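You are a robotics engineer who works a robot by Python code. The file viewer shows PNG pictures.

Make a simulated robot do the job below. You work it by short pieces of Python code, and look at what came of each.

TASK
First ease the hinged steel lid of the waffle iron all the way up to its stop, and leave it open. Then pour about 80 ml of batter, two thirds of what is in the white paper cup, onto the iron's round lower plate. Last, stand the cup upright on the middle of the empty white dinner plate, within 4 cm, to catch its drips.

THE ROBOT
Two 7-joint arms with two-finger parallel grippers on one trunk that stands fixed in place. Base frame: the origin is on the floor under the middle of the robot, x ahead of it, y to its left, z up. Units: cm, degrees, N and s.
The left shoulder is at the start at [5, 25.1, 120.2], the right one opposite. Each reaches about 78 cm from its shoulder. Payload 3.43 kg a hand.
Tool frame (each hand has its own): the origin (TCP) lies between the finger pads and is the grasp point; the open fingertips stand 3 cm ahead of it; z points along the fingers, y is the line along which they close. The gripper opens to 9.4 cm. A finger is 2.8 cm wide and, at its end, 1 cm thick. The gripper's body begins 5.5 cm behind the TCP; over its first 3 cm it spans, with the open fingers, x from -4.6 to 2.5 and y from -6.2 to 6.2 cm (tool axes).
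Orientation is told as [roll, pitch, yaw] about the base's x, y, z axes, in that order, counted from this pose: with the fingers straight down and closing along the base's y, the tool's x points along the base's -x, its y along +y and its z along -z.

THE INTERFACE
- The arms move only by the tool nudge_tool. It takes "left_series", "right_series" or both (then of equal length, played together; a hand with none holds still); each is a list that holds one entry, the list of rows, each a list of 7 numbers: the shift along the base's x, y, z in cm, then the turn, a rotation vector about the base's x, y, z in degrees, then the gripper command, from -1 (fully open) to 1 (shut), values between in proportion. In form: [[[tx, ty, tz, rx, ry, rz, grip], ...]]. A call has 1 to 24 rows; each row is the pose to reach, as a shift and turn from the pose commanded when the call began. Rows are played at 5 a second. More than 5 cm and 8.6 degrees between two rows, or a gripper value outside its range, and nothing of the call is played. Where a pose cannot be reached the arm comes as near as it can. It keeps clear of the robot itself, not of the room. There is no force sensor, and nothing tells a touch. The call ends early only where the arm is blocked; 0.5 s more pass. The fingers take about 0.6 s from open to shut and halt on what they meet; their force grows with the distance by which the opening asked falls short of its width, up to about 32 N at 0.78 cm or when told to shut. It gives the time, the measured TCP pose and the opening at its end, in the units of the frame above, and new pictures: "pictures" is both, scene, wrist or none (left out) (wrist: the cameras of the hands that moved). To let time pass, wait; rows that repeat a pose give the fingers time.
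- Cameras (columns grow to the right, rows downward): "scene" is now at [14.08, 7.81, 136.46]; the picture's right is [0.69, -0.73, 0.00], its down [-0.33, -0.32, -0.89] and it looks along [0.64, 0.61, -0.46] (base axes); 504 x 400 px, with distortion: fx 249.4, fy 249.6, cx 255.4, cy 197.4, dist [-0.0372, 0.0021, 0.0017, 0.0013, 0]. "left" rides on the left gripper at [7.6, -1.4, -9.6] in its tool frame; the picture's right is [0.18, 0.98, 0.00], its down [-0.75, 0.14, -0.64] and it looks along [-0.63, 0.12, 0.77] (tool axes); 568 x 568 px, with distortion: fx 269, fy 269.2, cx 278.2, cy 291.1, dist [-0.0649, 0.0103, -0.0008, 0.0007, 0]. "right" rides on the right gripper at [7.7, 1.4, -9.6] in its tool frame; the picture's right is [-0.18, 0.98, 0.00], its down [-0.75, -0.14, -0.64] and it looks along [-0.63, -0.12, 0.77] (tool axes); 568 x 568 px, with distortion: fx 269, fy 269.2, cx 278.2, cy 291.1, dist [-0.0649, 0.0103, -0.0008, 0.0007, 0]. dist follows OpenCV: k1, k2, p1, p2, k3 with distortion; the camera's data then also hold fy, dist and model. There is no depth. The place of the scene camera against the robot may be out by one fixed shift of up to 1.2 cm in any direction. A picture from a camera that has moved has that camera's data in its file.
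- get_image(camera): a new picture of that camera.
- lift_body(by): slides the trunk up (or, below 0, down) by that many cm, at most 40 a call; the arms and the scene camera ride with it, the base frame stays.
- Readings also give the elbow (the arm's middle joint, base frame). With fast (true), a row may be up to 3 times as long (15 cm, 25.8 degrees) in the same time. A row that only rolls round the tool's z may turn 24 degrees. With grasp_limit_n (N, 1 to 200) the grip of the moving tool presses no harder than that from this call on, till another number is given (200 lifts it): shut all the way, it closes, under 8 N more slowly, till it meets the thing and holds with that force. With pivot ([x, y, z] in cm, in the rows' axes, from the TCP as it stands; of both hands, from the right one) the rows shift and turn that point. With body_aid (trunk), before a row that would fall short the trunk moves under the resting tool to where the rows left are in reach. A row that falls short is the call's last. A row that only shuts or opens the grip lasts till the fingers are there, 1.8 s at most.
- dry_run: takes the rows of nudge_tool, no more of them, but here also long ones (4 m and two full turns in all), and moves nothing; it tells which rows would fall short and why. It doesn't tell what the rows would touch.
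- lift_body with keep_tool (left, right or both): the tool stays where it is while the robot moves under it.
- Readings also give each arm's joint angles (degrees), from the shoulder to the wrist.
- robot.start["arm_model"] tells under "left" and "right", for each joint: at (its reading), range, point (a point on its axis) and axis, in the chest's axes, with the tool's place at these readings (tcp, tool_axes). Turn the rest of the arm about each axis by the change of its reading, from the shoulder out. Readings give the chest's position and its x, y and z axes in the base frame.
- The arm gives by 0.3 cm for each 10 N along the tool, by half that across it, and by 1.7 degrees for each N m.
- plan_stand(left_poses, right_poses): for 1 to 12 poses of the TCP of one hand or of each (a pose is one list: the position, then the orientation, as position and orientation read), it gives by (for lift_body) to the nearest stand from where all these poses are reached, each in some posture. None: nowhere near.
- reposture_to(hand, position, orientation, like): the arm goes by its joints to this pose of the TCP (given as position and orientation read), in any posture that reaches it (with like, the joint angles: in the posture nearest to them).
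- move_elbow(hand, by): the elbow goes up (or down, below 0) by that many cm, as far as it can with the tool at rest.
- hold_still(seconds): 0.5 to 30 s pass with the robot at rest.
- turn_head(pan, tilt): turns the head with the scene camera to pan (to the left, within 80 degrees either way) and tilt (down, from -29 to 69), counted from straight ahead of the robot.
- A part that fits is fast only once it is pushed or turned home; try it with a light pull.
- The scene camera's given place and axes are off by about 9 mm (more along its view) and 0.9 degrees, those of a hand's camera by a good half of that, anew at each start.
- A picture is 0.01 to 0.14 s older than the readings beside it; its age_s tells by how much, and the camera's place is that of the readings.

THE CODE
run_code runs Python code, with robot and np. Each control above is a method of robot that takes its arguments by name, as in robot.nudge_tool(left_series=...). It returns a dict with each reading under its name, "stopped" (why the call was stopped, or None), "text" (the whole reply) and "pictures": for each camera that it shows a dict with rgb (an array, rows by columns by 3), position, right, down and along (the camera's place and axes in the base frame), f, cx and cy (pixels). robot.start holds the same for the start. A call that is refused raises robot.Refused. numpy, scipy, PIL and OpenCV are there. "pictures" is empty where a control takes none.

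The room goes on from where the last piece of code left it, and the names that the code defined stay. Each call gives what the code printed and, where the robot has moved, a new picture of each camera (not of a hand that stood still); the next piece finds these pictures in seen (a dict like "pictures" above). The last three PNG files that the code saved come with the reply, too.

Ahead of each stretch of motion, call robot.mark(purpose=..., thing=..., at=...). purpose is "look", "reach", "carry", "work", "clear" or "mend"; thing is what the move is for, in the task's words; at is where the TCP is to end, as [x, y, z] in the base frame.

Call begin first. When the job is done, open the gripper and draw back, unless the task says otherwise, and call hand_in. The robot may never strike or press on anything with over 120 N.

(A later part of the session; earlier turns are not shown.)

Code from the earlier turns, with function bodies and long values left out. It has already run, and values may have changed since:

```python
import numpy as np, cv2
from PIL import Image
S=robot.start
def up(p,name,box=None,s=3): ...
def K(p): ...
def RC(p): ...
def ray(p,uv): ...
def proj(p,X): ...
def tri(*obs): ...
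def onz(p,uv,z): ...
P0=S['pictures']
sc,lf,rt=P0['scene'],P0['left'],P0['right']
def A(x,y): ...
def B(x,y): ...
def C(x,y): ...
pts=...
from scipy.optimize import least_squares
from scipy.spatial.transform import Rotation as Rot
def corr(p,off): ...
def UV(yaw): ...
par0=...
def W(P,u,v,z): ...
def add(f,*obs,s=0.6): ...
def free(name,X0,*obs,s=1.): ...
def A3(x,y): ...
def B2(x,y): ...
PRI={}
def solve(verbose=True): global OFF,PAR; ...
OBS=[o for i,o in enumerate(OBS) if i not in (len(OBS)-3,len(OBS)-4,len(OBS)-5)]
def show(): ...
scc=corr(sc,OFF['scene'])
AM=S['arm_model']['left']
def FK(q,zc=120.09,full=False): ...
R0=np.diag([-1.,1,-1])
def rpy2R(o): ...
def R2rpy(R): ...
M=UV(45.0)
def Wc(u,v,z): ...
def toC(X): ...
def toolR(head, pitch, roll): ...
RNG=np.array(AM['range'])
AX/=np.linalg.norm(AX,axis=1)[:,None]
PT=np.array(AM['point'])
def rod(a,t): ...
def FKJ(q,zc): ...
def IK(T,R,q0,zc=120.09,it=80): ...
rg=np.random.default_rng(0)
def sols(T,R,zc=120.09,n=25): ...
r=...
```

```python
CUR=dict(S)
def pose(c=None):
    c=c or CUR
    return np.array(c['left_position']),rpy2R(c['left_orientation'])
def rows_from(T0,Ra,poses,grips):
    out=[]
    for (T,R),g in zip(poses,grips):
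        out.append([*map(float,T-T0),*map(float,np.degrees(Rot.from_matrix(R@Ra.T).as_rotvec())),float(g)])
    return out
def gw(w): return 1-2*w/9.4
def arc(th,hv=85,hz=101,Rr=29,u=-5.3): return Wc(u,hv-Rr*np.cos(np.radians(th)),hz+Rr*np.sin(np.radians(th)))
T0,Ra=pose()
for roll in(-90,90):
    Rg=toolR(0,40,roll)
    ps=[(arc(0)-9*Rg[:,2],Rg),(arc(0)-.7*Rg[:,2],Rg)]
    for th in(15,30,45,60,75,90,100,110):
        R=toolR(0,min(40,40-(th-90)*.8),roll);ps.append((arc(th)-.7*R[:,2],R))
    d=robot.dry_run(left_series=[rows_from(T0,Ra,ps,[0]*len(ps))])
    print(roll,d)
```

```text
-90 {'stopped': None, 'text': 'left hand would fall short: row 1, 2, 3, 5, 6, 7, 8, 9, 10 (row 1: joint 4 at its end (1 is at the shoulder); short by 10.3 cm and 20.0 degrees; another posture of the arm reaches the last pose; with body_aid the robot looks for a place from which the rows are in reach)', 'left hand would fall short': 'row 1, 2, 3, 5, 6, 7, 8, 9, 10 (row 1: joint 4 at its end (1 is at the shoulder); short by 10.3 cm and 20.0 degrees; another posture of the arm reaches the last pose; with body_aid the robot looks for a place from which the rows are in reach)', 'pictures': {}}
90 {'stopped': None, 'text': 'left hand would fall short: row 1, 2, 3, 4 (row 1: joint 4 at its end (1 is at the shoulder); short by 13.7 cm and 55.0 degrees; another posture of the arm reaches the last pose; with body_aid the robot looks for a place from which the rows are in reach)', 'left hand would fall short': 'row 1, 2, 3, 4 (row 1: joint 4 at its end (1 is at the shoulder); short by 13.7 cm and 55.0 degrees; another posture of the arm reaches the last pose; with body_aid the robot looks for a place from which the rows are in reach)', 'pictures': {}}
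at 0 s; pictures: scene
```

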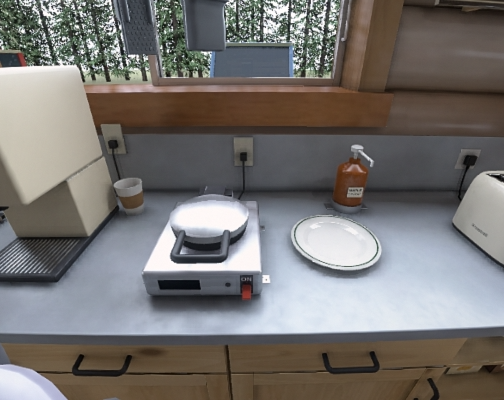

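```python
def track(poses,q0,zc=120.09,n=6):
    q=np.array(q0,float);t,r,_,_=FKJ(q,zc);out=[]
    for T,R in poses:
        rv=Rot.from_matrix(R@r.T).as_rotvec()
        for s in np.linspace(0,1,n+1)[1:]:
            q,e,ps=IK(t+(T-t)*s,Rot.from_rotvec(rv*s).as_matrix()@r,q,zc,40)
        print(q.round(0),round(e,2),toC(ps[3]).round(0));t,r=T,R
    return q
def dry(ps):
    T0,Ra=pose()
    d=robot.dry_run(left_series=[rows_from(T0,Ra,ps,[0]*len(ps))]);print(d['text'])
for p0 in(55,65):
  for roll in(-90,90):
    Rg=toolR(0,p0,roll)
    ps=[(arc(0)-7*Rg[:,2],Rg),(arc(0)-.7*Rg[:,2],Rg)]
    for th in(15,30,45,60,75,90,100,110):
        R=toolR(0,min(p0,42-(th-90)*.9),roll);ps.append((arc(th)-.7*R[:,2],R))
    print(p0,roll);dry(ps);track(ps,CUR['left_joint angles'])
for roll in(-90,90):
    Rg=toolR(0,55,roll);print(roll);sols(arc(0)-7*Rg[:,2],Rg,n=40)
```

```text
55 -90
left hand would fall short: row 4, 5, 6, 7, 8, 9, 10 (row 4: joint 2, 7 at its end (1 is at the shoulder); short by 5.0 cm and 0.0 degrees; another posture of the arm reaches the last pose; with body_aid the robot looks for a place from which the rows are in reach)
[   2.  103.   -1.  143. -115.   86. -169.] 0.44 [-34.  43. 127.]
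[  -6.   97.   -5.  137. -129.   81. -171.] 0.0 [-33.  44. 123.]
[   2.  124.   -8.  135. -106.   63. -171.] 0.01 [-31.  40. 137.]
[   3.  146.  -11.  129.  -95.   47. -171.] 2.53 [-26.  34. 145.]
[   2.  146.   -8.  121.  -96.   50. -171.] 5.7 [-25.  34. 145.]
[  -2.  146.   -8.  111.  -99.   46. -171.] 8.45 [-24.  35. 145.]
[  -9.  146.  -10.   98. -103.   37. -171.] 10.65 [-22.  37. 144.]
[ -20.  146.  -13.   82. -110.   25. -171.] 8.31 [-19.  41. 142.]
[ -31.  146.  -13.   68. -111.   18. -171.] 6.4 [-16.  43. 140.]
[ -44.  146.  -13.   52. -108.   12. -171.] 4.65 [-13.  46. 136.]
55 90
left hand would fall short: row 1 (row 1: joint 4 at its end (1 is at the shoulder); short by 3.7 cm and 15.0 degrees; another posture of the arm reaches the last pose; with body_aid the robot looks for a place from which the rows are in reach)
[  -4.  141.  -10.  143. -109.   50.   27.] 0.43 [-25.  37. 143.]
[ -17.  133.  -10.  137. -125.   51.   33.] 0.0 [-24.  42. 139.]
[  -2.  142.  -13.  134. -102.   45.   15.] 0.0 [-25.  36. 143.]
[  5. 144. -11. 124. -83.  49.  -8.] 0.0 [-27.  34. 144.]
[  3. 142.  -6. 109. -72.  56. -24.] 0.0 [-27.  35. 144.]
[ -6. 140.   1.  88. -67.  62. -38.] 0.0 [-25.  38. 143.]
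[-21. 140.   9.  62. -60.  66. -53.] 0.0 [-20.  42. 141.]
[-33. 141.  11.  49. -64.  54. -56.] 0.0 [-17.  44. 139.]
[-43. 141.  13.  38. -64.  44. -57.] 0.0 [-15.  47. 136.]
[-62. 143.  22.  15. -58.  37. -67.] 0.01 [-11.  49. 130.]
65 -90
left hand would fall short: row 1, 2, 3, 4, 5, 6, 7, 8, 9, 10 (row 1: joint 7 at its end (1 is at the shoulder); short by 4.8 cm and 7.0 degrees; another posture of the arm reaches the last pose; with body_aid the robot looks for a place from which the rows are in reach)
[  -4.  146.  -14.  137.  -90.   39. -171.] 0.4 [-24.  36. 144.]
[ -17.  142.  -14.  131. -104.   36. -162.] 0.0 [-22.  41. 142.]
[  -5.  146.  -13.  132.  -91.   40. -171.] 1.96 [-23.  36. 144.]
[  10.  132.   -6.  123.  -92.   60. -171.] 7.91 [-27.  33. 145.]
[  13.  132.   -4.  113.  -91.   65. -171.] 12.68 [-28.  32. 145.]
[  26.  132.   -7.   99.  -93.   65. -171.] 25.36 [-32.  28. 143.]
[   6.  146.  -26.   86.  -82.   27. -171.] 24.47 [-31.  35. 141.]
[ -23.  146.  -36.   74.  -82.    6. -171.] 17.73 [-23.  41. 141.]
[ -34.  146.  -39.   64.  -82.    2. -171.] 16.44 [-20.  44. 139.]
[ -46.  146.  -38.   49.  -82.    1. -171.] 12.81 [-16.  46. 136.]
65 90
every row is in reach
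[ -3. 146. -14. 136. -87.  40.   6.] 0.0 [-24.  36. 144.]
[ -17.  141.  -14.  131. -104.   36.   18.] 0.0 [-22.  41. 142.]
[ -3. 145. -14. 128. -80.  41.  -6.] 0.0 [-24.  36. 144.]
[  2. 143. -10. 117. -66.  53. -23.] 0.0 [-26.  35. 144.]
[ -1. 142.  -4. 100. -60.  63. -35.] 0.0 [-26.  36. 143.]
[-12. 141.   3.  78. -55.  71. -48.] 0.0 [-23.  39. 143.]
[-22. 142.   6.  62. -57.  66. -54.] 0.0 [-20.  42. 141.]
[-32. 142.   8.  49. -60.  53. -56.] 0.0 [-17.  44. 139.]
[-43. 142.  10.  38. -61.  43. -58.] 0.0 [-15.  47. 136.]
[-62. 143.  19.  15. -55.  36. -67.] 0.01 [-11.  49. 130.]
-90
90
at 0 s; pictures: scene
```

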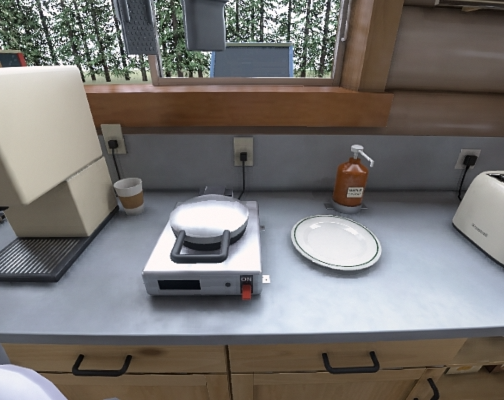

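```python
CMD=dict(T=pose()[0],R=pose()[1],g=-1.)
PICS=[]
def interp(way,step=4.,ang=7.5,ease=True,n=None):
    # way: list of (T,R,g); returns rows of poses from CMD through the waypoints
    pts_=[(CMD['T'],CMD['R'],CMD['g'])]+list(way)
    L=[]
    for a,b in zip(pts_[:-1],pts_[1:]):
        L.append(max(np.linalg.norm(b[0]-a[0])/step,np.degrees(Rot.from_matrix(b[1]@a[1].T).magnitude())/ang,1e-3))
    c=np.r_[0,np.cumsum(L)]
    if n is None: n=int(np.ceil(c[-1]+(1 if ease else 0)))
    w=np.ones(n)
    if ease and n>2: w[0]=w[-1]=.5
    s=np.cumsum(w)/w.sum()*c[-1];out=[]
    for x in s:
        i=min(len(L)-1,np.searchsorted(c,x-1e-9)-1);i=max(i,0);f=(x-c[i])/L[i];a,b=pts_[i],pts_[i+1]
        out.append((a[0]+(b[0]-a[0])*f,Rot.from_rotvec(Rot.from_matrix(b[1]@a[1].T).as_rotvec()*f).as_matrix()@a[1],a[2]+(b[2]-a[2])*f))
    return out
def mkrows(ps): return rows_from(CMD['T'],CMD['R'],[(a,b) for a,b,c in ps],[np.clip(c,-1,1) for a,b,c in ps])
def chk(ps):
    d=robot.dry_run(left_series=[mkrows(ps)]);print(len(ps),d['text']);return 'every row' in d['text']
def report(r):
    global CUR
    CUR=r;T,R=pose(r)
    print('stopped',r['stopped'],'t',r['clock'],'uvz',toC(T),'err',toC(T-CMD['T']),np.degrees(Rot.from_matrix(R@CMD['R'].T).as_rotvec())@M.T,'w',r['left_grip_width'],'q',r['left_joint angles'],'el',toC(r['left_elbow']),'chest',r['chest position'][2])
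    for n,p in r['pictures'].items():
        p['cam']=n;p['T']=T;p['R']=R;p['clock']=r['clock']
    if r['pictures']: PICS.append(r['pictures'])
def go(ps,pictures='both',**kw):
    r=robot.nudge_tool(left_series=[mkrows(ps)],pictures=pictures,**kw)
    CMD['T'],CMD['R'],CMD['g']=ps[-1]
    report(r)
    if r['stopped'] or 'short' in r['text']: print(r['text'])
    return r
tgt=Wc(-5.3,51.5,113);R1=toolR(0,70,90)
ps=interp([(tgt,R1,gw(5.0))],ang=8.2)
if chk(ps):
    robot.mark(purpose='reach',thing='handle of the waffle iron lid',at=list(map(float,arc(0))))
    r=go(ps)
```

```text
18 every row is in reach
stopped None t 4.4 uvz [ -5.19  51.52 112.86] err [ 0.11  0.02 -0.14] [-0.2 -0.2  0.1] w 5.41 q [10.2, 131.5, -5.0, 131.9, -74.4, 65.2, -7.3] el [-31.17  36.19 139.97] chest 120.07
at 4 s; pictures: scene, left
```

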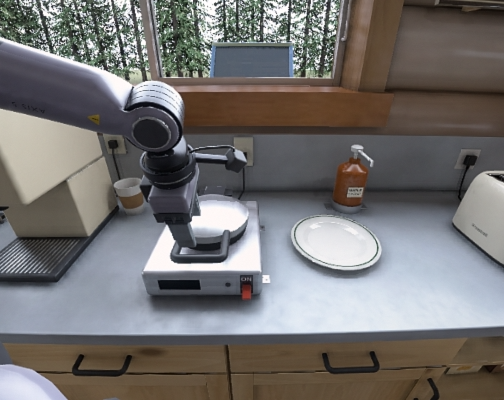

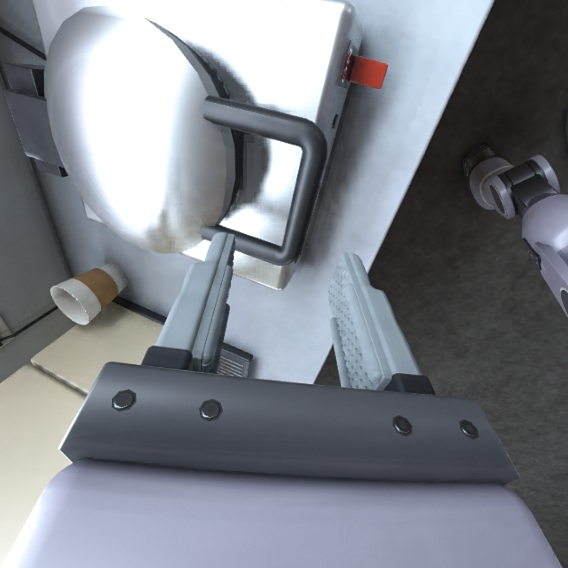

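```python
l1=PICS[-1]['left']
up(l1,'a.png',(160,0,400,300),4)
im=Image.fromarray((255*(l1['rgb']/255.)**.6).astype(np.uint8));im.crop((0,0,160,240)).resize((800,1200),Image.BICUBIC).save('b.png')
up(l1,'c.png',(20,230,270,400),5)
```

```text
at 4 s; pictures: a.png, b.png, c.png
```

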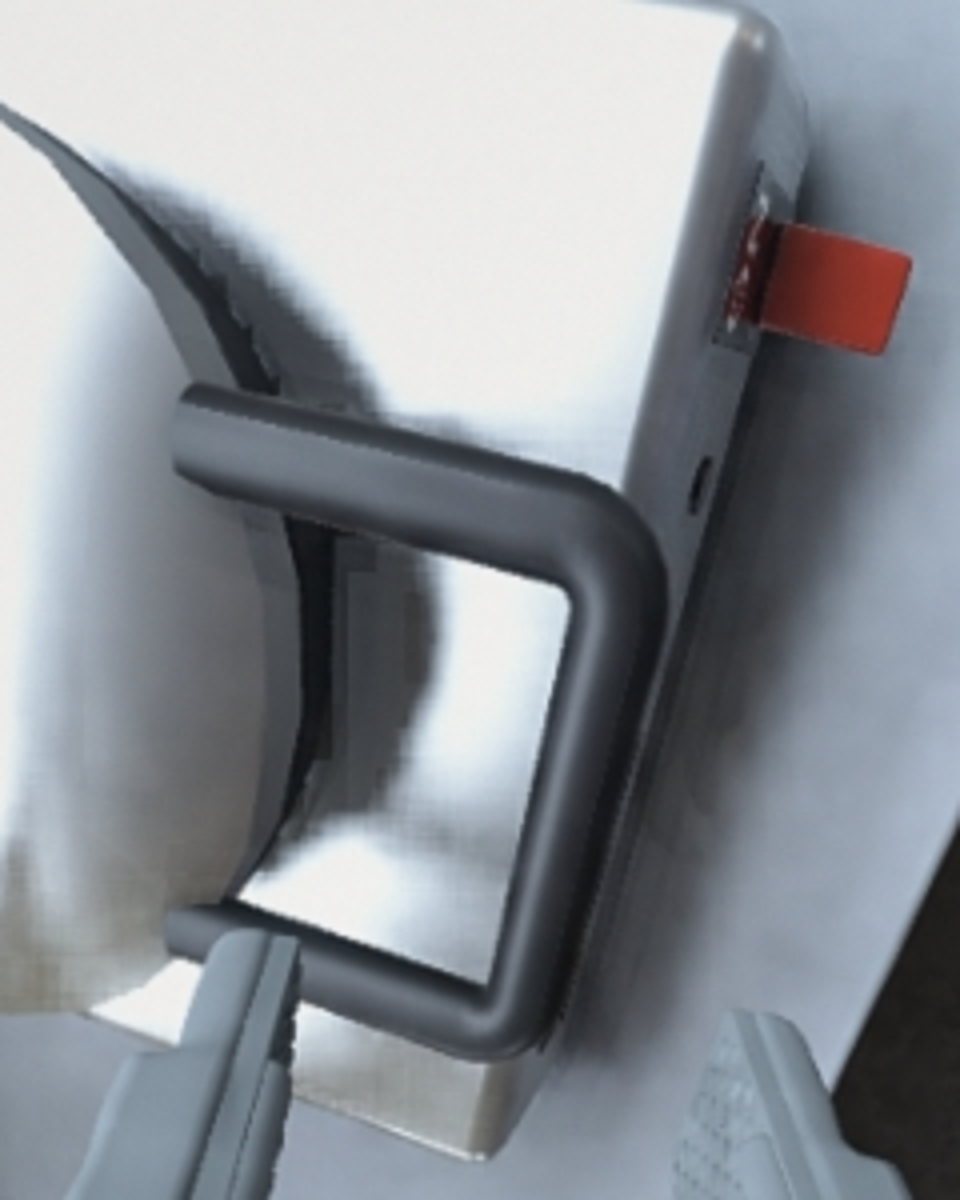

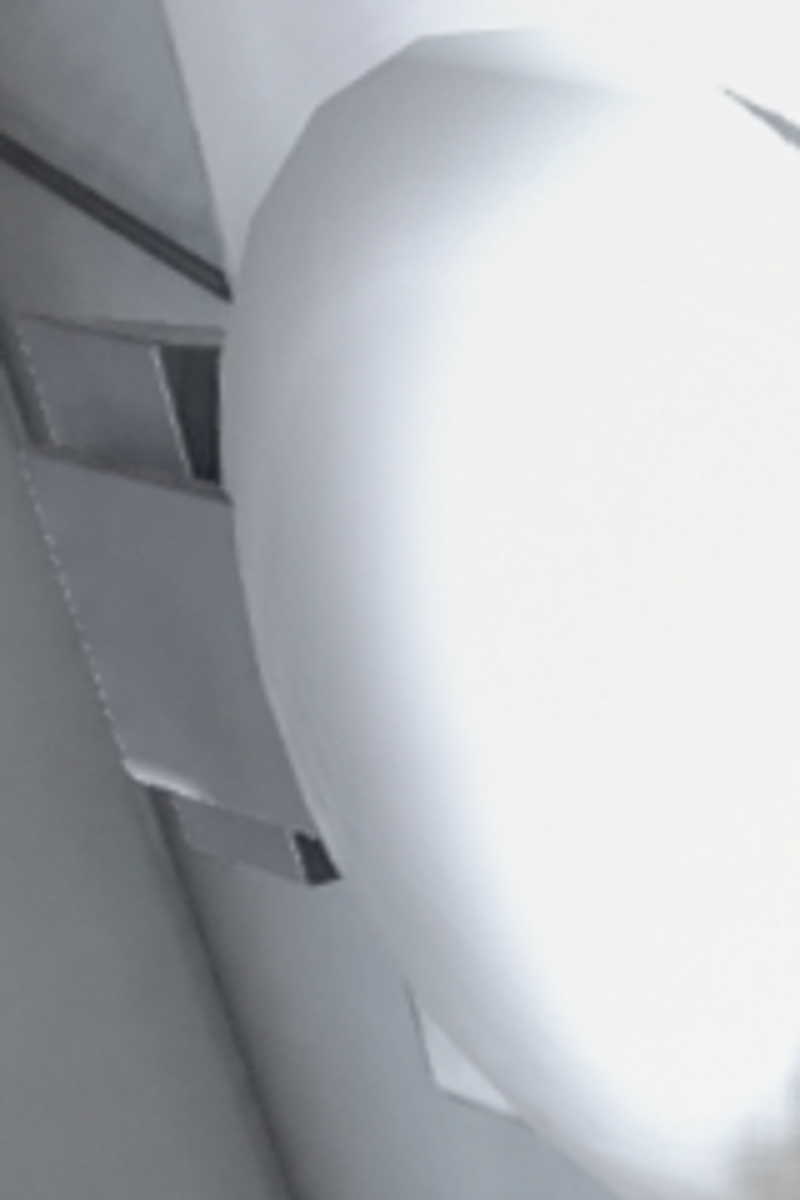

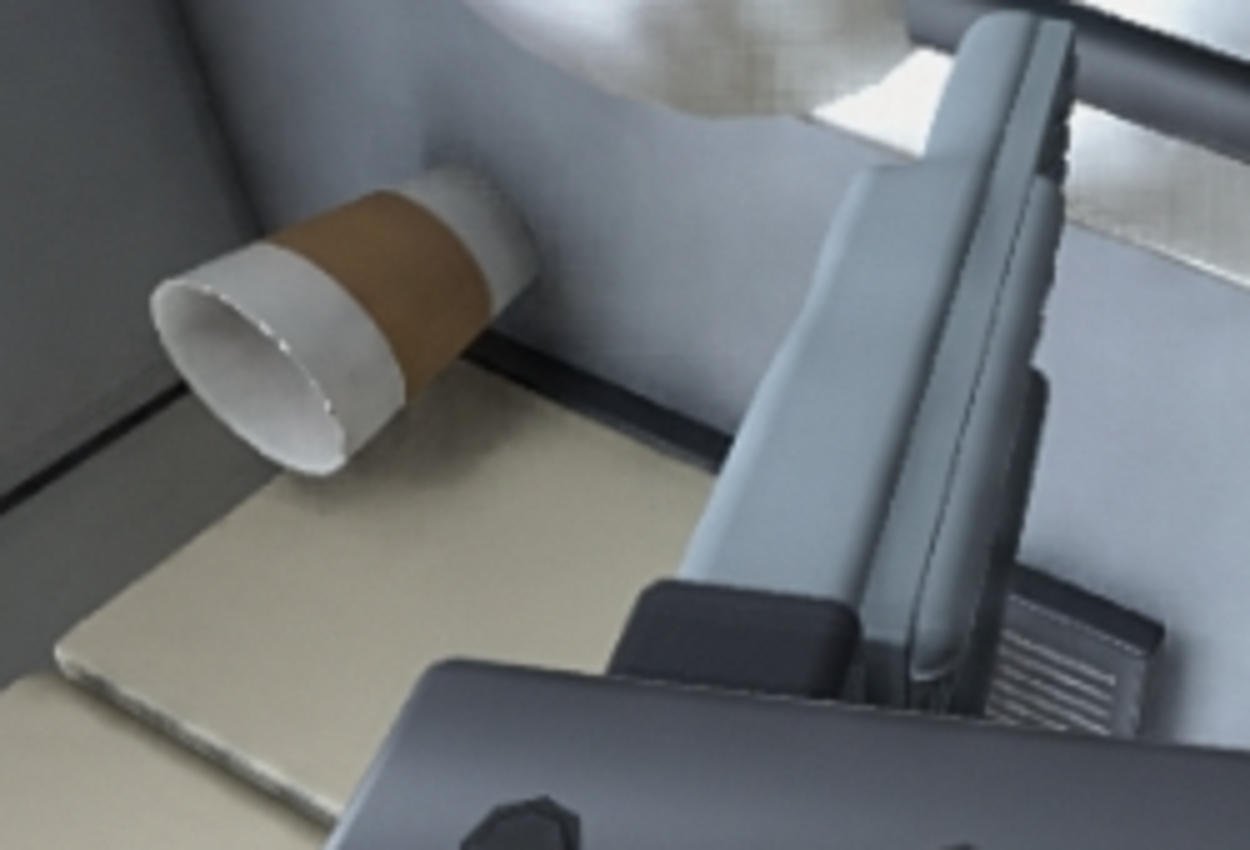

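```python
def crop(p,x0,y0,s): return lambda x,y:(p,(x0+(x+.5)/s-.5,y0+(y+.5)/s-.5))
La=crop(l1,160,0,4);Lb=crop(l1,0,0,5);Lc=crop(l1,20,230,5);Sc=crop(sc,100,165,8)
par0.update(PAR)
add(lambda P:W(P,P['uc']+P['hw'],P['vf'],P['zt']),La(757,25),s=3)
add(lambda P:W(P,P['uc']-P['hw'],P['vf'],P['zt']),La(484,1160),s=1.5)
add(lambda P:W(P,P['uc']-P['hw'],P['vb'],P['zt']),Lb(436,1090),s=1.)
add(lambda P:W(P,P['lu'],P['vf']-.4,P['lz']),La(701,485),s=1)
add(lambda P:W(P,P['uc']+P['hb'],P['hv'],P['hz']),La(625,553),s=1.5)
add(lambda P:W(P,P['uc']-P['hb'],P['hv'],P['hz']),La(516,1032),s=1.5)
add(lambda P:W(P,P['uc']+P['hb'],P['hv2'],P['hz2']),La(185,425),s=2)
add(lambda P:W(P,P['uc']-P['hb'],P['hv2'],P['hz2']),La(170,930),s=2)
add(lambda P:np.array([P['cupx'],P['cupy'],P['cupz']]),Lc(248,378),s=.8)
add(lambda P:np.array([P['cm1x'],P['cm1y'],P['cm1z']]),Lc(1150,652),s=1.5)
par0.update(sw=3,sv=88,sz=103,ew=5,ev1=85,ev2=88,ez=102)
add(lambda P:W(P,P['uc']+P['sw'],P['sv'],P['sz']),Sc(1005,172),Lb(22,452),s=1)
add(lambda P:W(P,P['uc']-P['sw'],P['sv'],P['sz']),Sc(855,170),Lb(128,772),s=.7)
add(lambda P:W(P,P['uc']+P['ew'],P['ev2'],P['ez']),Sc(1060,195),Lb(18,318),s=.8)
add(lambda P:W(P,P['uc']-P['ew'],P['ev2'],P['ez']),Sc(805,192),Lb(188,848),s=1)
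add(lambda P:W(P,P['uc']+P['ew'],P['ev1'],P['ez']),Sc(1060,238),Lb(158,346),s=1)
add(lambda P:W(P,P['uc']-P['ew'],P['ev1'],P['ez']),Lb(305,884),s=1)
free('cm3',[35,100,110],A3(310,470),Lc(55,660),s=1)
r=solve(False);show();print(np.sqrt(np.mean(r.fun**2)),r.fun.round(1)[-70:])
for n in['cup','pl','cm1','cm2','cm3','lab']: print(n,M@np.array([PAR[n+c] for c in 'xyz']))
def CP(p): return corr(p,OFF[p['cam']])
def overlay(p,curves,name,box=None,s=4,gamma=1):
    q=CP(p);box=box or (0,0,p['rgb'].shape[1],p['rgb'].shape[0])
    im=Image.fromarray((255*(p['rgb']/255.)**gamma).astype(np.uint8)).crop(box);im=np.array(im.resize((im.width*s,im.height*s),Image.BICUBIC))
    cols=[(255,0,0),(0,200,0),(0,90,255),(255,0,255),(255,160,0),(0,200,200)]
    for i,c in enumerate(curves):
        uv=((proj(q,np.array(c))-box[:2]+.5)*s-.5)
        for a in uv: cv2.circle(im,(int(round(a[0])),int(round(a[1]))),2,cols[i%6],-1)
    Image.fromarray(im).save(name)
def line(a,b,n=15): return np.linspace(a,b,n)
P=PAR
hc=[np.vstack([line(W(P,P['uc']+P['hb'],P['hv2'],P['hz2']),W(P,P['uc']+P['hb'],P['hv'],P['hz'])),line(W(P,P['uc']+P['hb'],P['hv'],P['hz']),W(P,P['uc']-P['hb'],P['hv'],P['hz'])),line(W(P,P['uc']-P['hb'],P['hv'],P['hz']),W(P,P['uc']-P['hb'],P['hv2'],P['hz2']))])]
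overlay(l1,hc,'a.png',(160,0,400,300),3);overlay(sc,hc,'b.png',(140,170,280,300),6);overlay(lf,hc,'c.png',(280,140,450,320),5)
```

```text
{'yaw': 45.04, 'uc': -4.92, 'hw': 12.36, 'vf': 54.9, 'vb': 84.47, 'zt': 98.11, 'lu': 0.5, 'lz': 94.65, 'd1': -14.33, 'd2': -5.52, 'dz1': 95.84, 'dz2': 93.17, 'hb': 4.89, 'hv': 54.22, 'hz': 102.71, 'hv2': 62.4, 'hz2': 102.87, 'zc': 90.9, 'tu': 9.08, 'tv1': 59.24, 'tv2': 80.15, 'cupx': 39.57, 'cupy': 89.79, 'cupz': 101.13, 'plx': 71.65, 'ply': 30.24, 'plz': 91.99, 'cm1x': 12.71, 'cm1y': 70.2, 'cm1z': 92.67, 'cm2x': 23.1, 'cm2y': 81.51, 'cm2z': 92.79, 'labx': 89.54, 'laby': 34.16, 'labz': 99.79, 'sw': 2.8, 'sv': 83.82, 'sz': 103.62, 'ew': 4.79, 'ev1': 81.07, 'ev2': 84.67, 'ez': 102.36, 'cm3x': 35.67, 'cm3y': 93.71, 'cm3z': 110.6}
{'scene': array([ 0.77, -0.41,  0.98,  1.22,  0.07,  0.62]), 'left': array([-0.47, -0.29, -0.24, -0.24,  0.33, -0.08]), 'right': array([ 0.  , -0.11, -0.08,  0.07, -0.13,  0.13])}
0.6562420360671495 [-0.2  0.3 -0.1  0.1 -0.1  0.1  0.7  0.2 -0.   0.7  0.1 -0.1 -0.3 -0.3 -0.1 -0.9 -1.5  0.2  0.8  1.6  1.2 -1.1  0.1  0.  -0.3  0.2 -0.1  0.3 -0.7
  0.3 -0.   0.8  0.2 -0.   0.  -0.1 -0.3 -0.3  0.5  0.4  0.7 -0.4 -0.7  0.  -0.5  0.5  0.3  0.2  0.  -0.2  0.1 -0.   1.  -0.5  0.9  2.2  0.1  1.1
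 -1.6 -1.  -0.6 -0.8  1.1 -0.3  0.  -0.4 -0.2  0.2 -0.4  0.4]
cup [-35.51  91.47 101.13]
pl [29.29 72.05 91.99]
cm1 [-40.65  58.63  92.67]
cm2 [-41.3   73.97  92.79]
cm3 [-41.04  91.49 110.6 ]
lab [39.16 87.46 99.79]
at 4 s; pictures: a.png, b.png, c.png
```

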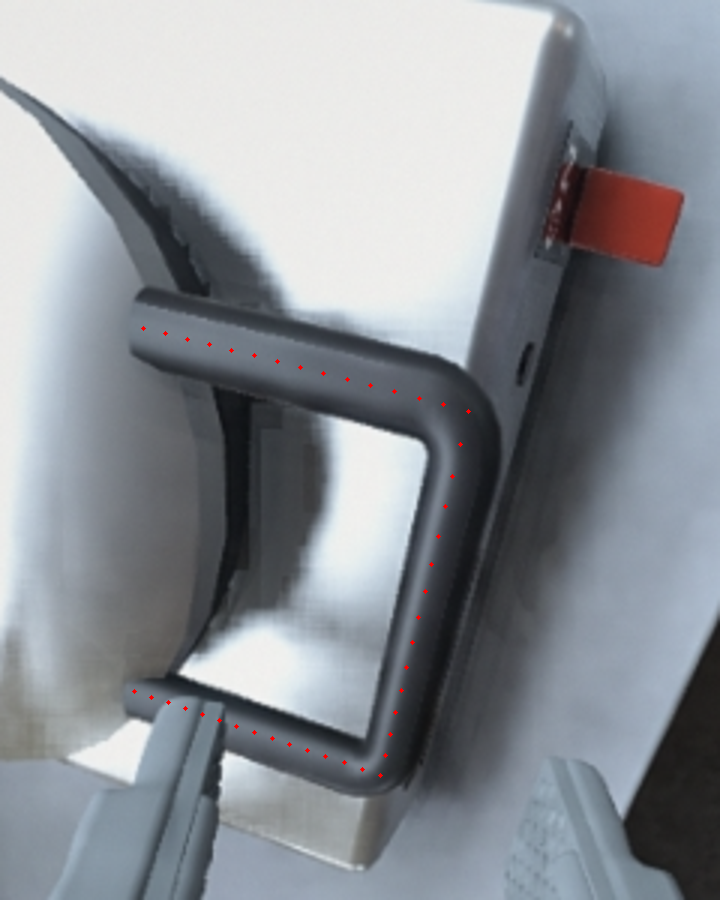

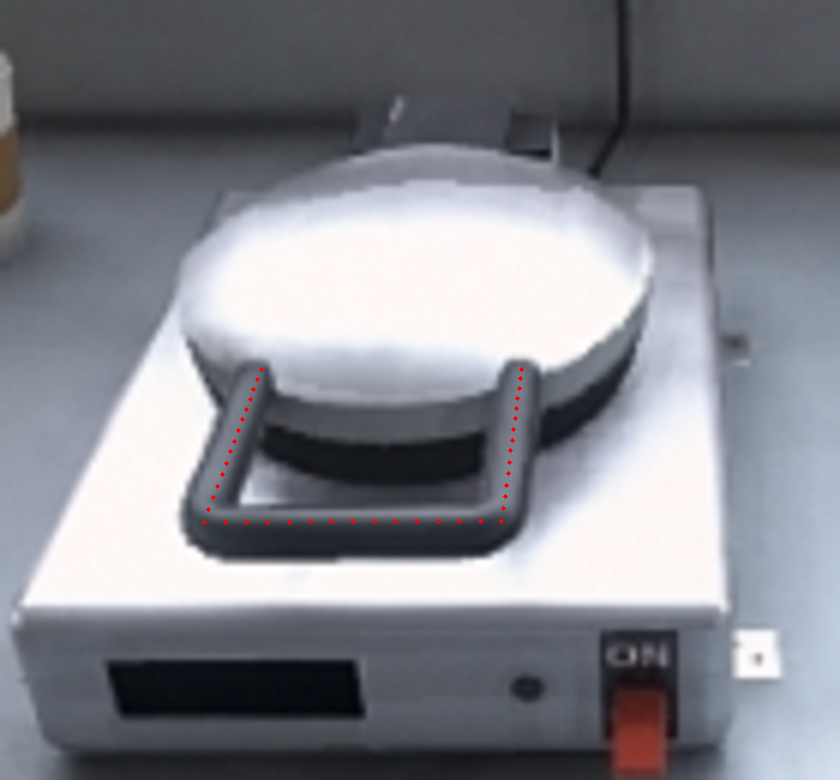

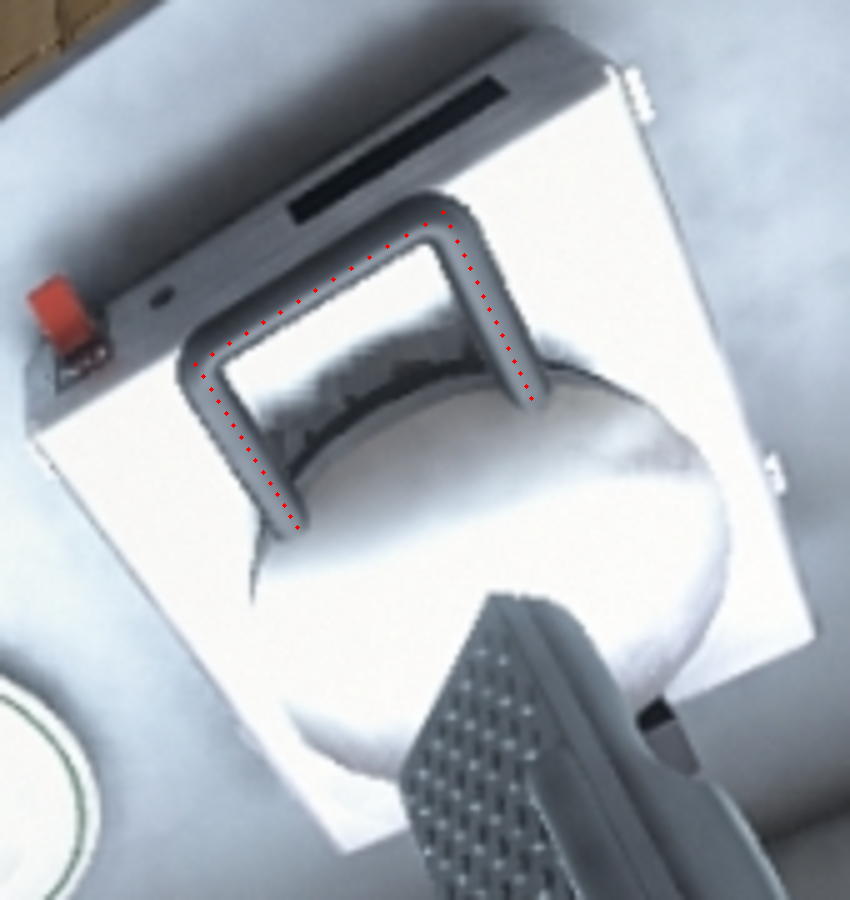

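```python
EXTRA=[]
def solve():
    global PAR,OFF,SD
    names=list(par0);cams=['scene','left','right']
    sig={'scene':np.array([.8,.8,1.1,.55,.55,.55]),'left':np.array([.3,.3,.4,.3,.3,.3]),'right':np.array([.3,.3,.4,.3,.3,.3])}
    def un(x): return dict(zip(names,x)),{c:x[len(names)+6*i:len(names)+6*i+6] for i,c in enumerate(cams)}
    def res(x):
        P,O=un(x);cache={};r=[]
        def cp(p):
            if id(p) not in cache: cache[id(p)]=corr(p,O[p['cam']])
            return cache[id(p)]
        for f,p,uv,s in OBS: r+=list((proj(cp(p),f(P))[0]-uv)/s)
        for f in EXTRA: r+=list(np.atleast_1d(f(P,cp)))
        for c in cams: r+=list(O[c]/sig[c])
        for k,(m,s) in PRI.items(): r.append((P[k]-m)/s)
        return np.array(r)
    r=least_squares(res,np.r_[[par0[n] for n in names],np.concatenate([OFF[c] for c in cams])],loss='soft_l1',f_scale=2)
    PAR,OFF=un(r.x);SD=dict(zip(names,np.sqrt(np.diag(np.linalg.pinv(r.jac.T@r.jac)))));par0.update(PAR)
    return r
par0.update(PAR)
def tang(fa,fb,rk,obs,s=.5):
    for p,uv in obs:
        def f(P,cp,p=p,uv=uv):
            o,d=ray(cp(p),uv);a=fa(P);b=fb(P);n=np.cross(d,b-a);n/=np.linalg.norm(n)
            return (abs((a-o)@n)-P[rk])/np.linalg.norm((a+b)/2-o)*p['f']/s
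        EXTRA.append(f)
# weaken hand-clicked corners
OBS=[(f,p,uv,(4 if 'hb' in f.__code__.co_consts and 'hv' in f.__code__.co_consts else s)) for f,p,uv,s in OBS]
par0['hr']=.95
fR=lambda P:W(P,P['uc']+P['hb'],P['hv'],P['hz']);fL=lambda P:W(P,P['uc']-P['hb'],P['hv'],P['hz'])
fR2=lambda P:W(P,P['uc']+P['hb'],P['hv2'],P['hz']);fL2=lambda P:W(P,P['uc']-P['hb'],P['hv2'],P['hz'])
S6=crop(sc,140,170,6);F5=crop(lf,280,140,5);L3=crop(l1,160,0,3)
tang(fR,fL,'hr',[La(562,640),La(531,790),La(497,950),La(663,640),La(573,960),S6(300,507),S6(430,507),S6(290,559),S6(430,557),F5(260,347),F5(400,259),F5(240,309),F5(380,215),C(640,420),C(740,330)])
tang(fR,fR2,'hr',[La(300,410),La(500,453),La(380,540),La(500,569),S6(486,460),S6(535,460),F5(240,392),F5(205,435)])
tang(fL,fL2,'hr',[La(340,935),La(460,977),La(340,1015),La(440,1053),S6(206,460),S6(253,460),F5(450,283),F5(505,283)])
par0.update(fx=1.3,fz=3,fy=0);PRI.update(fx=(1.2,.3),fz=(3,.1),fy=(0,.15))
lf['T'],lf['R']=pose(S)
def tip(p,w,sg): return lambda P:p['T']+p['R']@np.array([P['fx'],sg*(w/2+P['fy']),P['fz']])
add(tip(l1,5.41,-1),La(298,938),s=1.5);add(tip(l1,5.41,1),La(735,1010),s=1.5)
add(tip(lf,9.39,-1),B2(389,456),s=1.5);add(tip(lf,9.39,1),B2(755,518),s=1.5)
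r=solve();show();print({k:round(float(SD[k]),2) for k in['uc','hv','hz','ev1','ev2','ez','zc','cupx','cupy','cupz']});print(r.fun.round(1)[-62:])
for n in['cup','pl','cm1','cm2','cm3','lab']: print(n,M@np.array([PAR[n+c] for c in 'xyz']))
```

```text
{'yaw': 45.05, 'uc': -4.88, 'hw': 12.32, 'vf': 54.84, 'vb': 84.36, 'zt': 98.02, 'lu': 0.55, 'lz': 94.61, 'd1': -14.27, 'd2': -5.47, 'dz1': 95.83, 'dz2': 93.16, 'hb': 4.93, 'hv': 54.01, 'hz': 102.36, 'hv2': 62.35, 'hz2': 102.71, 'zc': 90.5, 'tu': 9.12, 'tv1': 59.48, 'tv2': 80.44, 'cupx': 39.55, 'cupy': 89.3, 'cupz': 101.18, 'plx': 71.65, 'ply': 30.2, 'plz': 91.78, 'cm1x': 12.81, 'cm1y': 70.0, 'cm1z': 92.61, 'cm2x': 23.1, 'cm2y': 80.79, 'cm2z': 93.1, 'labx': 89.68, 'laby': 34.16, 'labz': 99.48, 'sw': 2.82, 'sv': 84.02, 'sz': 103.31, 'ew': 4.82, 'ev1': 81.22, 'ev2': 84.87, 'ez': 102.04, 'cm3x': 35.7, 'cm3y': 93.37, 'cm3z': 110.57, 'hr': 0.84, 'fx': 1.13, 'fz': 3.01, 'fy': 0.19}
{'scene': array([ 0.87, -0.38,  1.14,  1.34,  0.11,  0.52]), 'left': array([-0.22, -0.51, -0.09, -0.17,  0.56,  0.02]), 'right': array([ 0.11, -0.01, -0.08, -0.01, -0.02,  0.17])}
{'uc': 0.23, 'hv': 0.08, 'hz': 0.31, 'ev1': 0.42, 'ev2': 0.47, 'ez': 0.39, 'zc': 0.95, 'cupx': 0.23, 'cupy': 0.66, 'cupz': 0.47}
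[ 0.1 -0.   1.4  0.4  0.2  0.2 -0.3  0.   0.2 -0.5  0.3 -0.5 -1.1  0.5 -1.  -0.4 -0.7  0.2 -0.2  1.   0.  -2.7 -0.4  1.1  0.5 -1.1  0.9  1.  -0.3
  0.3 -0.3  0.9  1.5  0.5  0.4  0.1  0.9 -1.1 -0.5 -0.7  0.1  1.1 -0.5  1.   2.4  0.2  0.9 -0.7 -1.7 -0.2 -0.6  1.9  0.1  0.4 -0.  -0.2 -0.  -0.1
  0.6 -0.2  0.1  1.3]
cup [-35.18  91.11 101.18]
pl [29.31 72.02 91.78]
cm1 [-40.44  58.55  92.61]
cm2 [-40.79  73.46  93.1 ]
cm3 [-40.78  91.27 110.57]
lab [39.26 87.56 99.48]
at 4 s; pictures: none, as the robot has not moved
```

```python
HB=np.array([54.0,102.35]);HG=np.array([83.0,100.8]);UC=-4.9
def arc(th,HG_=None):
    h=HG if HG_ is None else HG_
    d=HB-h;c,s=np.cos(np.radians(th)),np.sin(np.radians(th))
    return Wc(UC,h[0]+c*d[0]+s*d[1],h[1]-s*d[0]+c*d[1])
Rg=toolR(0,65,90);OFFB=.3
G=arc(0)-OFFB*Rg[:,2]
ps=interp([(G-4.5*Rg[:,2],Rg,gw(4.6)),(G,Rg,gw(4.2))],step=2.2)
ps+=[(G,Rg,1.)]
if chk(ps):
    robot.mark(purpose='reach',thing='handle of the waffle iron lid',at=list(map(float,G)))
    r=go(ps,grasp_limit_n=15)
```

```text
7 every row is in reach
stopped None t 8.1 uvz [ -4.76  53.76 102.62] err [ 0.14 -0.11 -0.  ] [-0.3 -0.2  0.3] w 1.79 q [-10.3, 126.7, -7.7, 134.7, -104.8, 54.0, 14.3] el [-27.49  41.9  136.94] chest 120.07
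at 8 s; pictures: scene, left
```

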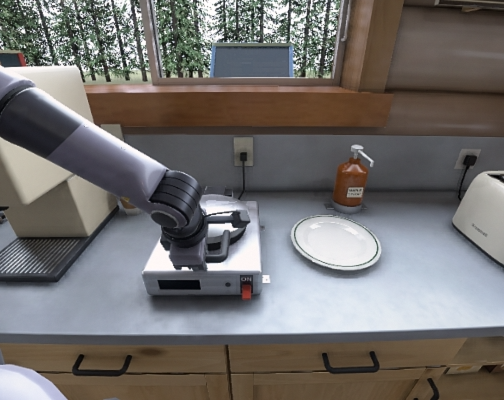

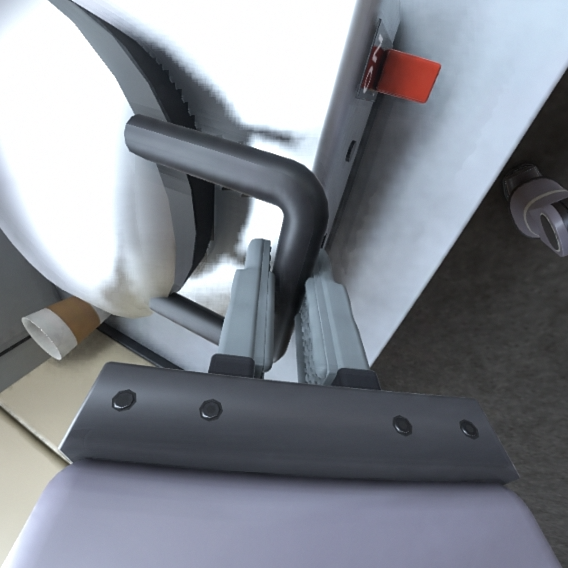

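```python
l2=PICS[-1]['left']
def hcur(th=0,HG_=None):
    P=PAR;h=HG if HG_ is None else HG_;c,s=np.cos(np.radians(th)),np.sin(np.radians(th))
    def f(u,v,z):
        d=np.array([v,z])-h;return Wc(u,h[0]+c*d[0]+s*d[1],h[1]-s*d[0]+c*d[1])
    a,b,c_,d=f(P['uc']+P['hb'],P['hv2'],P['hz']),f(P['uc']+P['hb'],P['hv'],P['hz']),f(P['uc']-P['hb'],P['hv'],P['hz']),f(P['uc']-P['hb'],P['hv2'],P['hz'])
    return np.vstack([line(a,b),line(b,c_),line(c_,d)])
overlay(l2,[hcur()],'a.png',(100,0,460,400),3,.75)
up(l2,'b.png',(0,270,200,450),5)
```

```text
at 8 s; pictures: a.png, b.png
```

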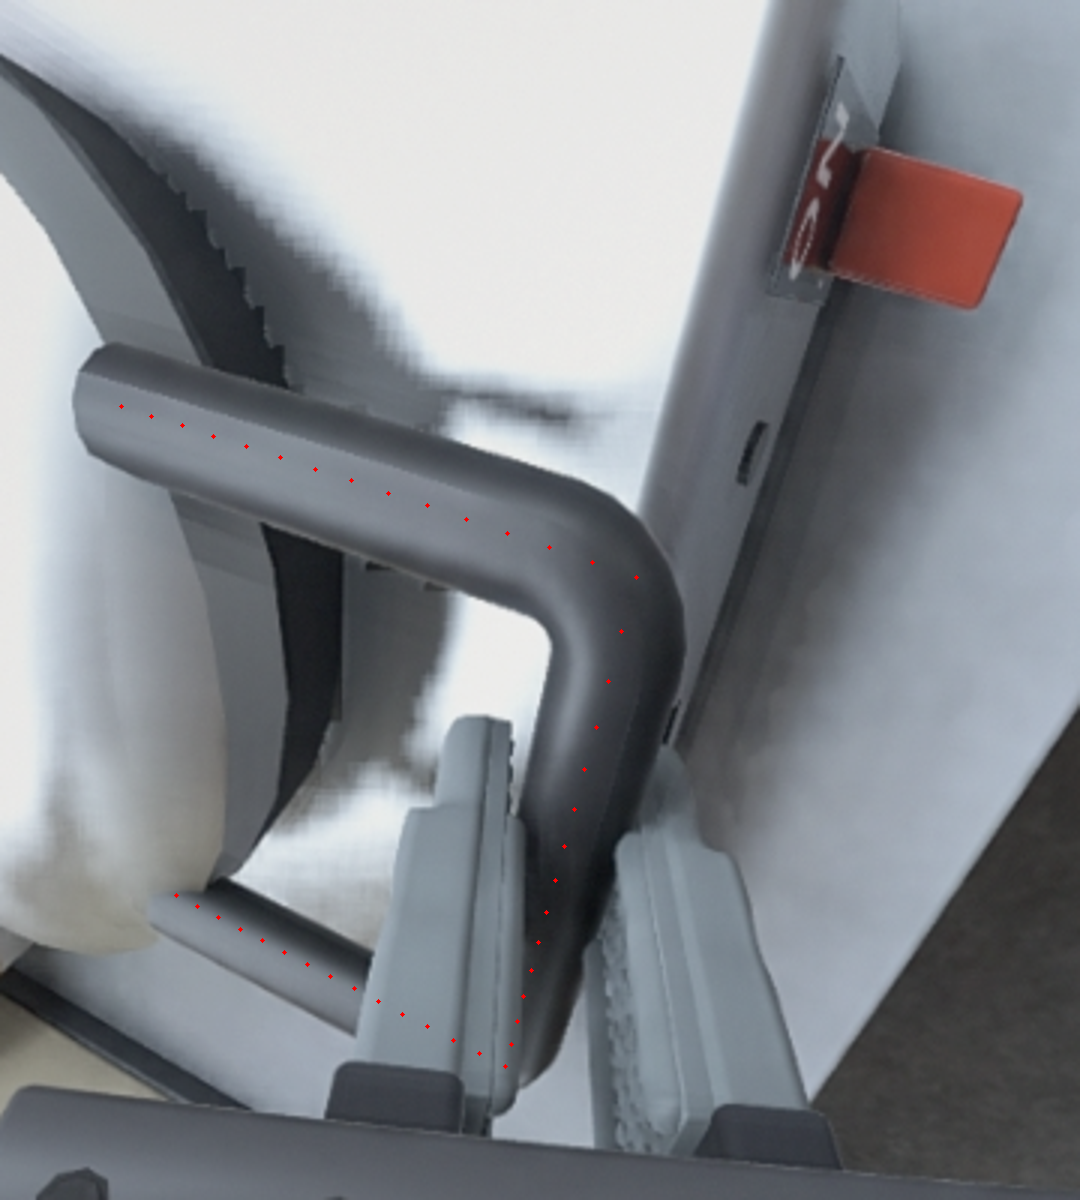

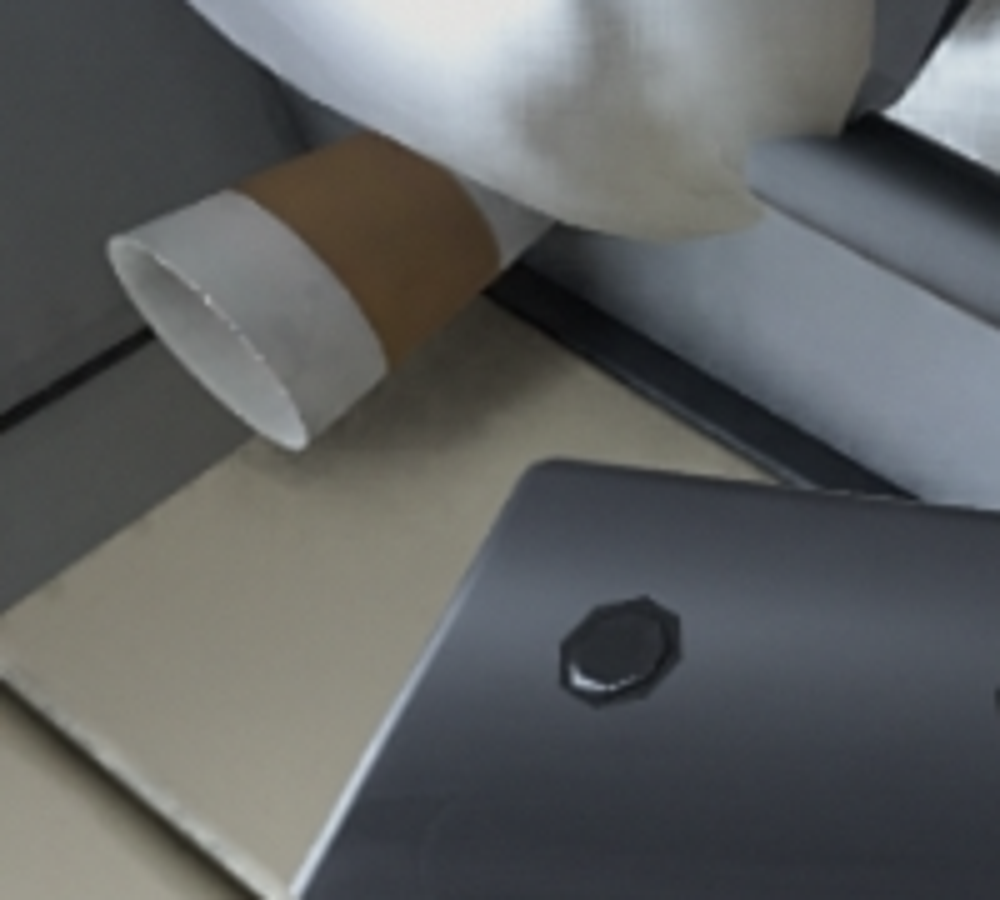

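```python
def pitch(th): return float(np.interp(th,[0,55,75,90,100,110,120],[65,65,56,44,35,25,14]))
def lidrows(a,b,n,g=1.):
    w=np.ones(n)
    if n>3: w[0]=w[-1]=.4;w[1]=w[-2]=.8
    out=[]
    for th in a+(b-a)*np.cumsum(w)/w.sum():
        R=toolR(0,pitch(th),90);out.append((arc(th)-OFFB*R[:,2],R,g))
    return out
ps=lidrows(0,55,16)
if chk(ps+lidrows(55,115,8)):
    robot.mark(purpose='work',thing='hinged steel lid of the waffle iron',at=list(map(float,arc(100))))
    r=go(ps)
    l3=PICS[-1]['left'];s3=PICS[-1]['scene']
    overlay(l3,[hcur(55)],'a.png',(0,0,460,400),3,.75);overlay(s3,[hcur(55)],'b.png',(120,80,300,300),5)
```

```text
24 left hand would fall short: row 24 (row 24: joint 1 at its end (1 is at the shoulder); short by 1.7 cm and 4.0 degrees; no clear posture reaches the last pose from here; with body_aid the robot looks for a place from which the rows are in reach)
at 8 s; pictures: scene
```

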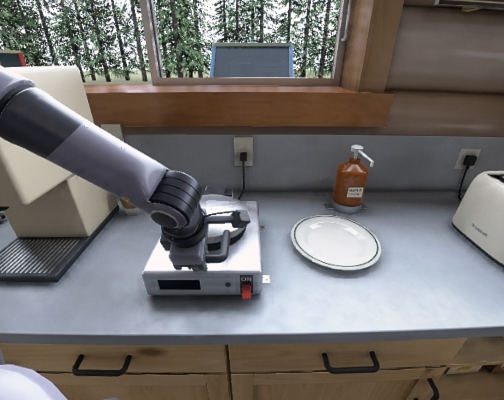

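```python
robot.mark(purpose='work',thing='hinged steel lid of the waffle iron',at=list(map(float,arc(100))))
r=go(ps)
l3=PICS[-1]['left'];s3=PICS[-1]['scene']
overlay(l3,[hcur(55)],'a.png',(0,0,460,400),3,.75);overlay(s3,[hcur(55)],'b.png',(120,80,300,300),5)
```

```text
stopped None t 11.7 uvz [ -4.65  66.24 126.89] err [ 0.25 -1.27  1.17] [0.3 0.2 0.2] w 1.79 q [-6.8, 135.5, 9.7, 86.8, -64.5, 76.5, -38.3] el [-25.79  39.19 141.25] chest 120.22
at 12 s; pictures: scene, right, left, a.png, b.png
```

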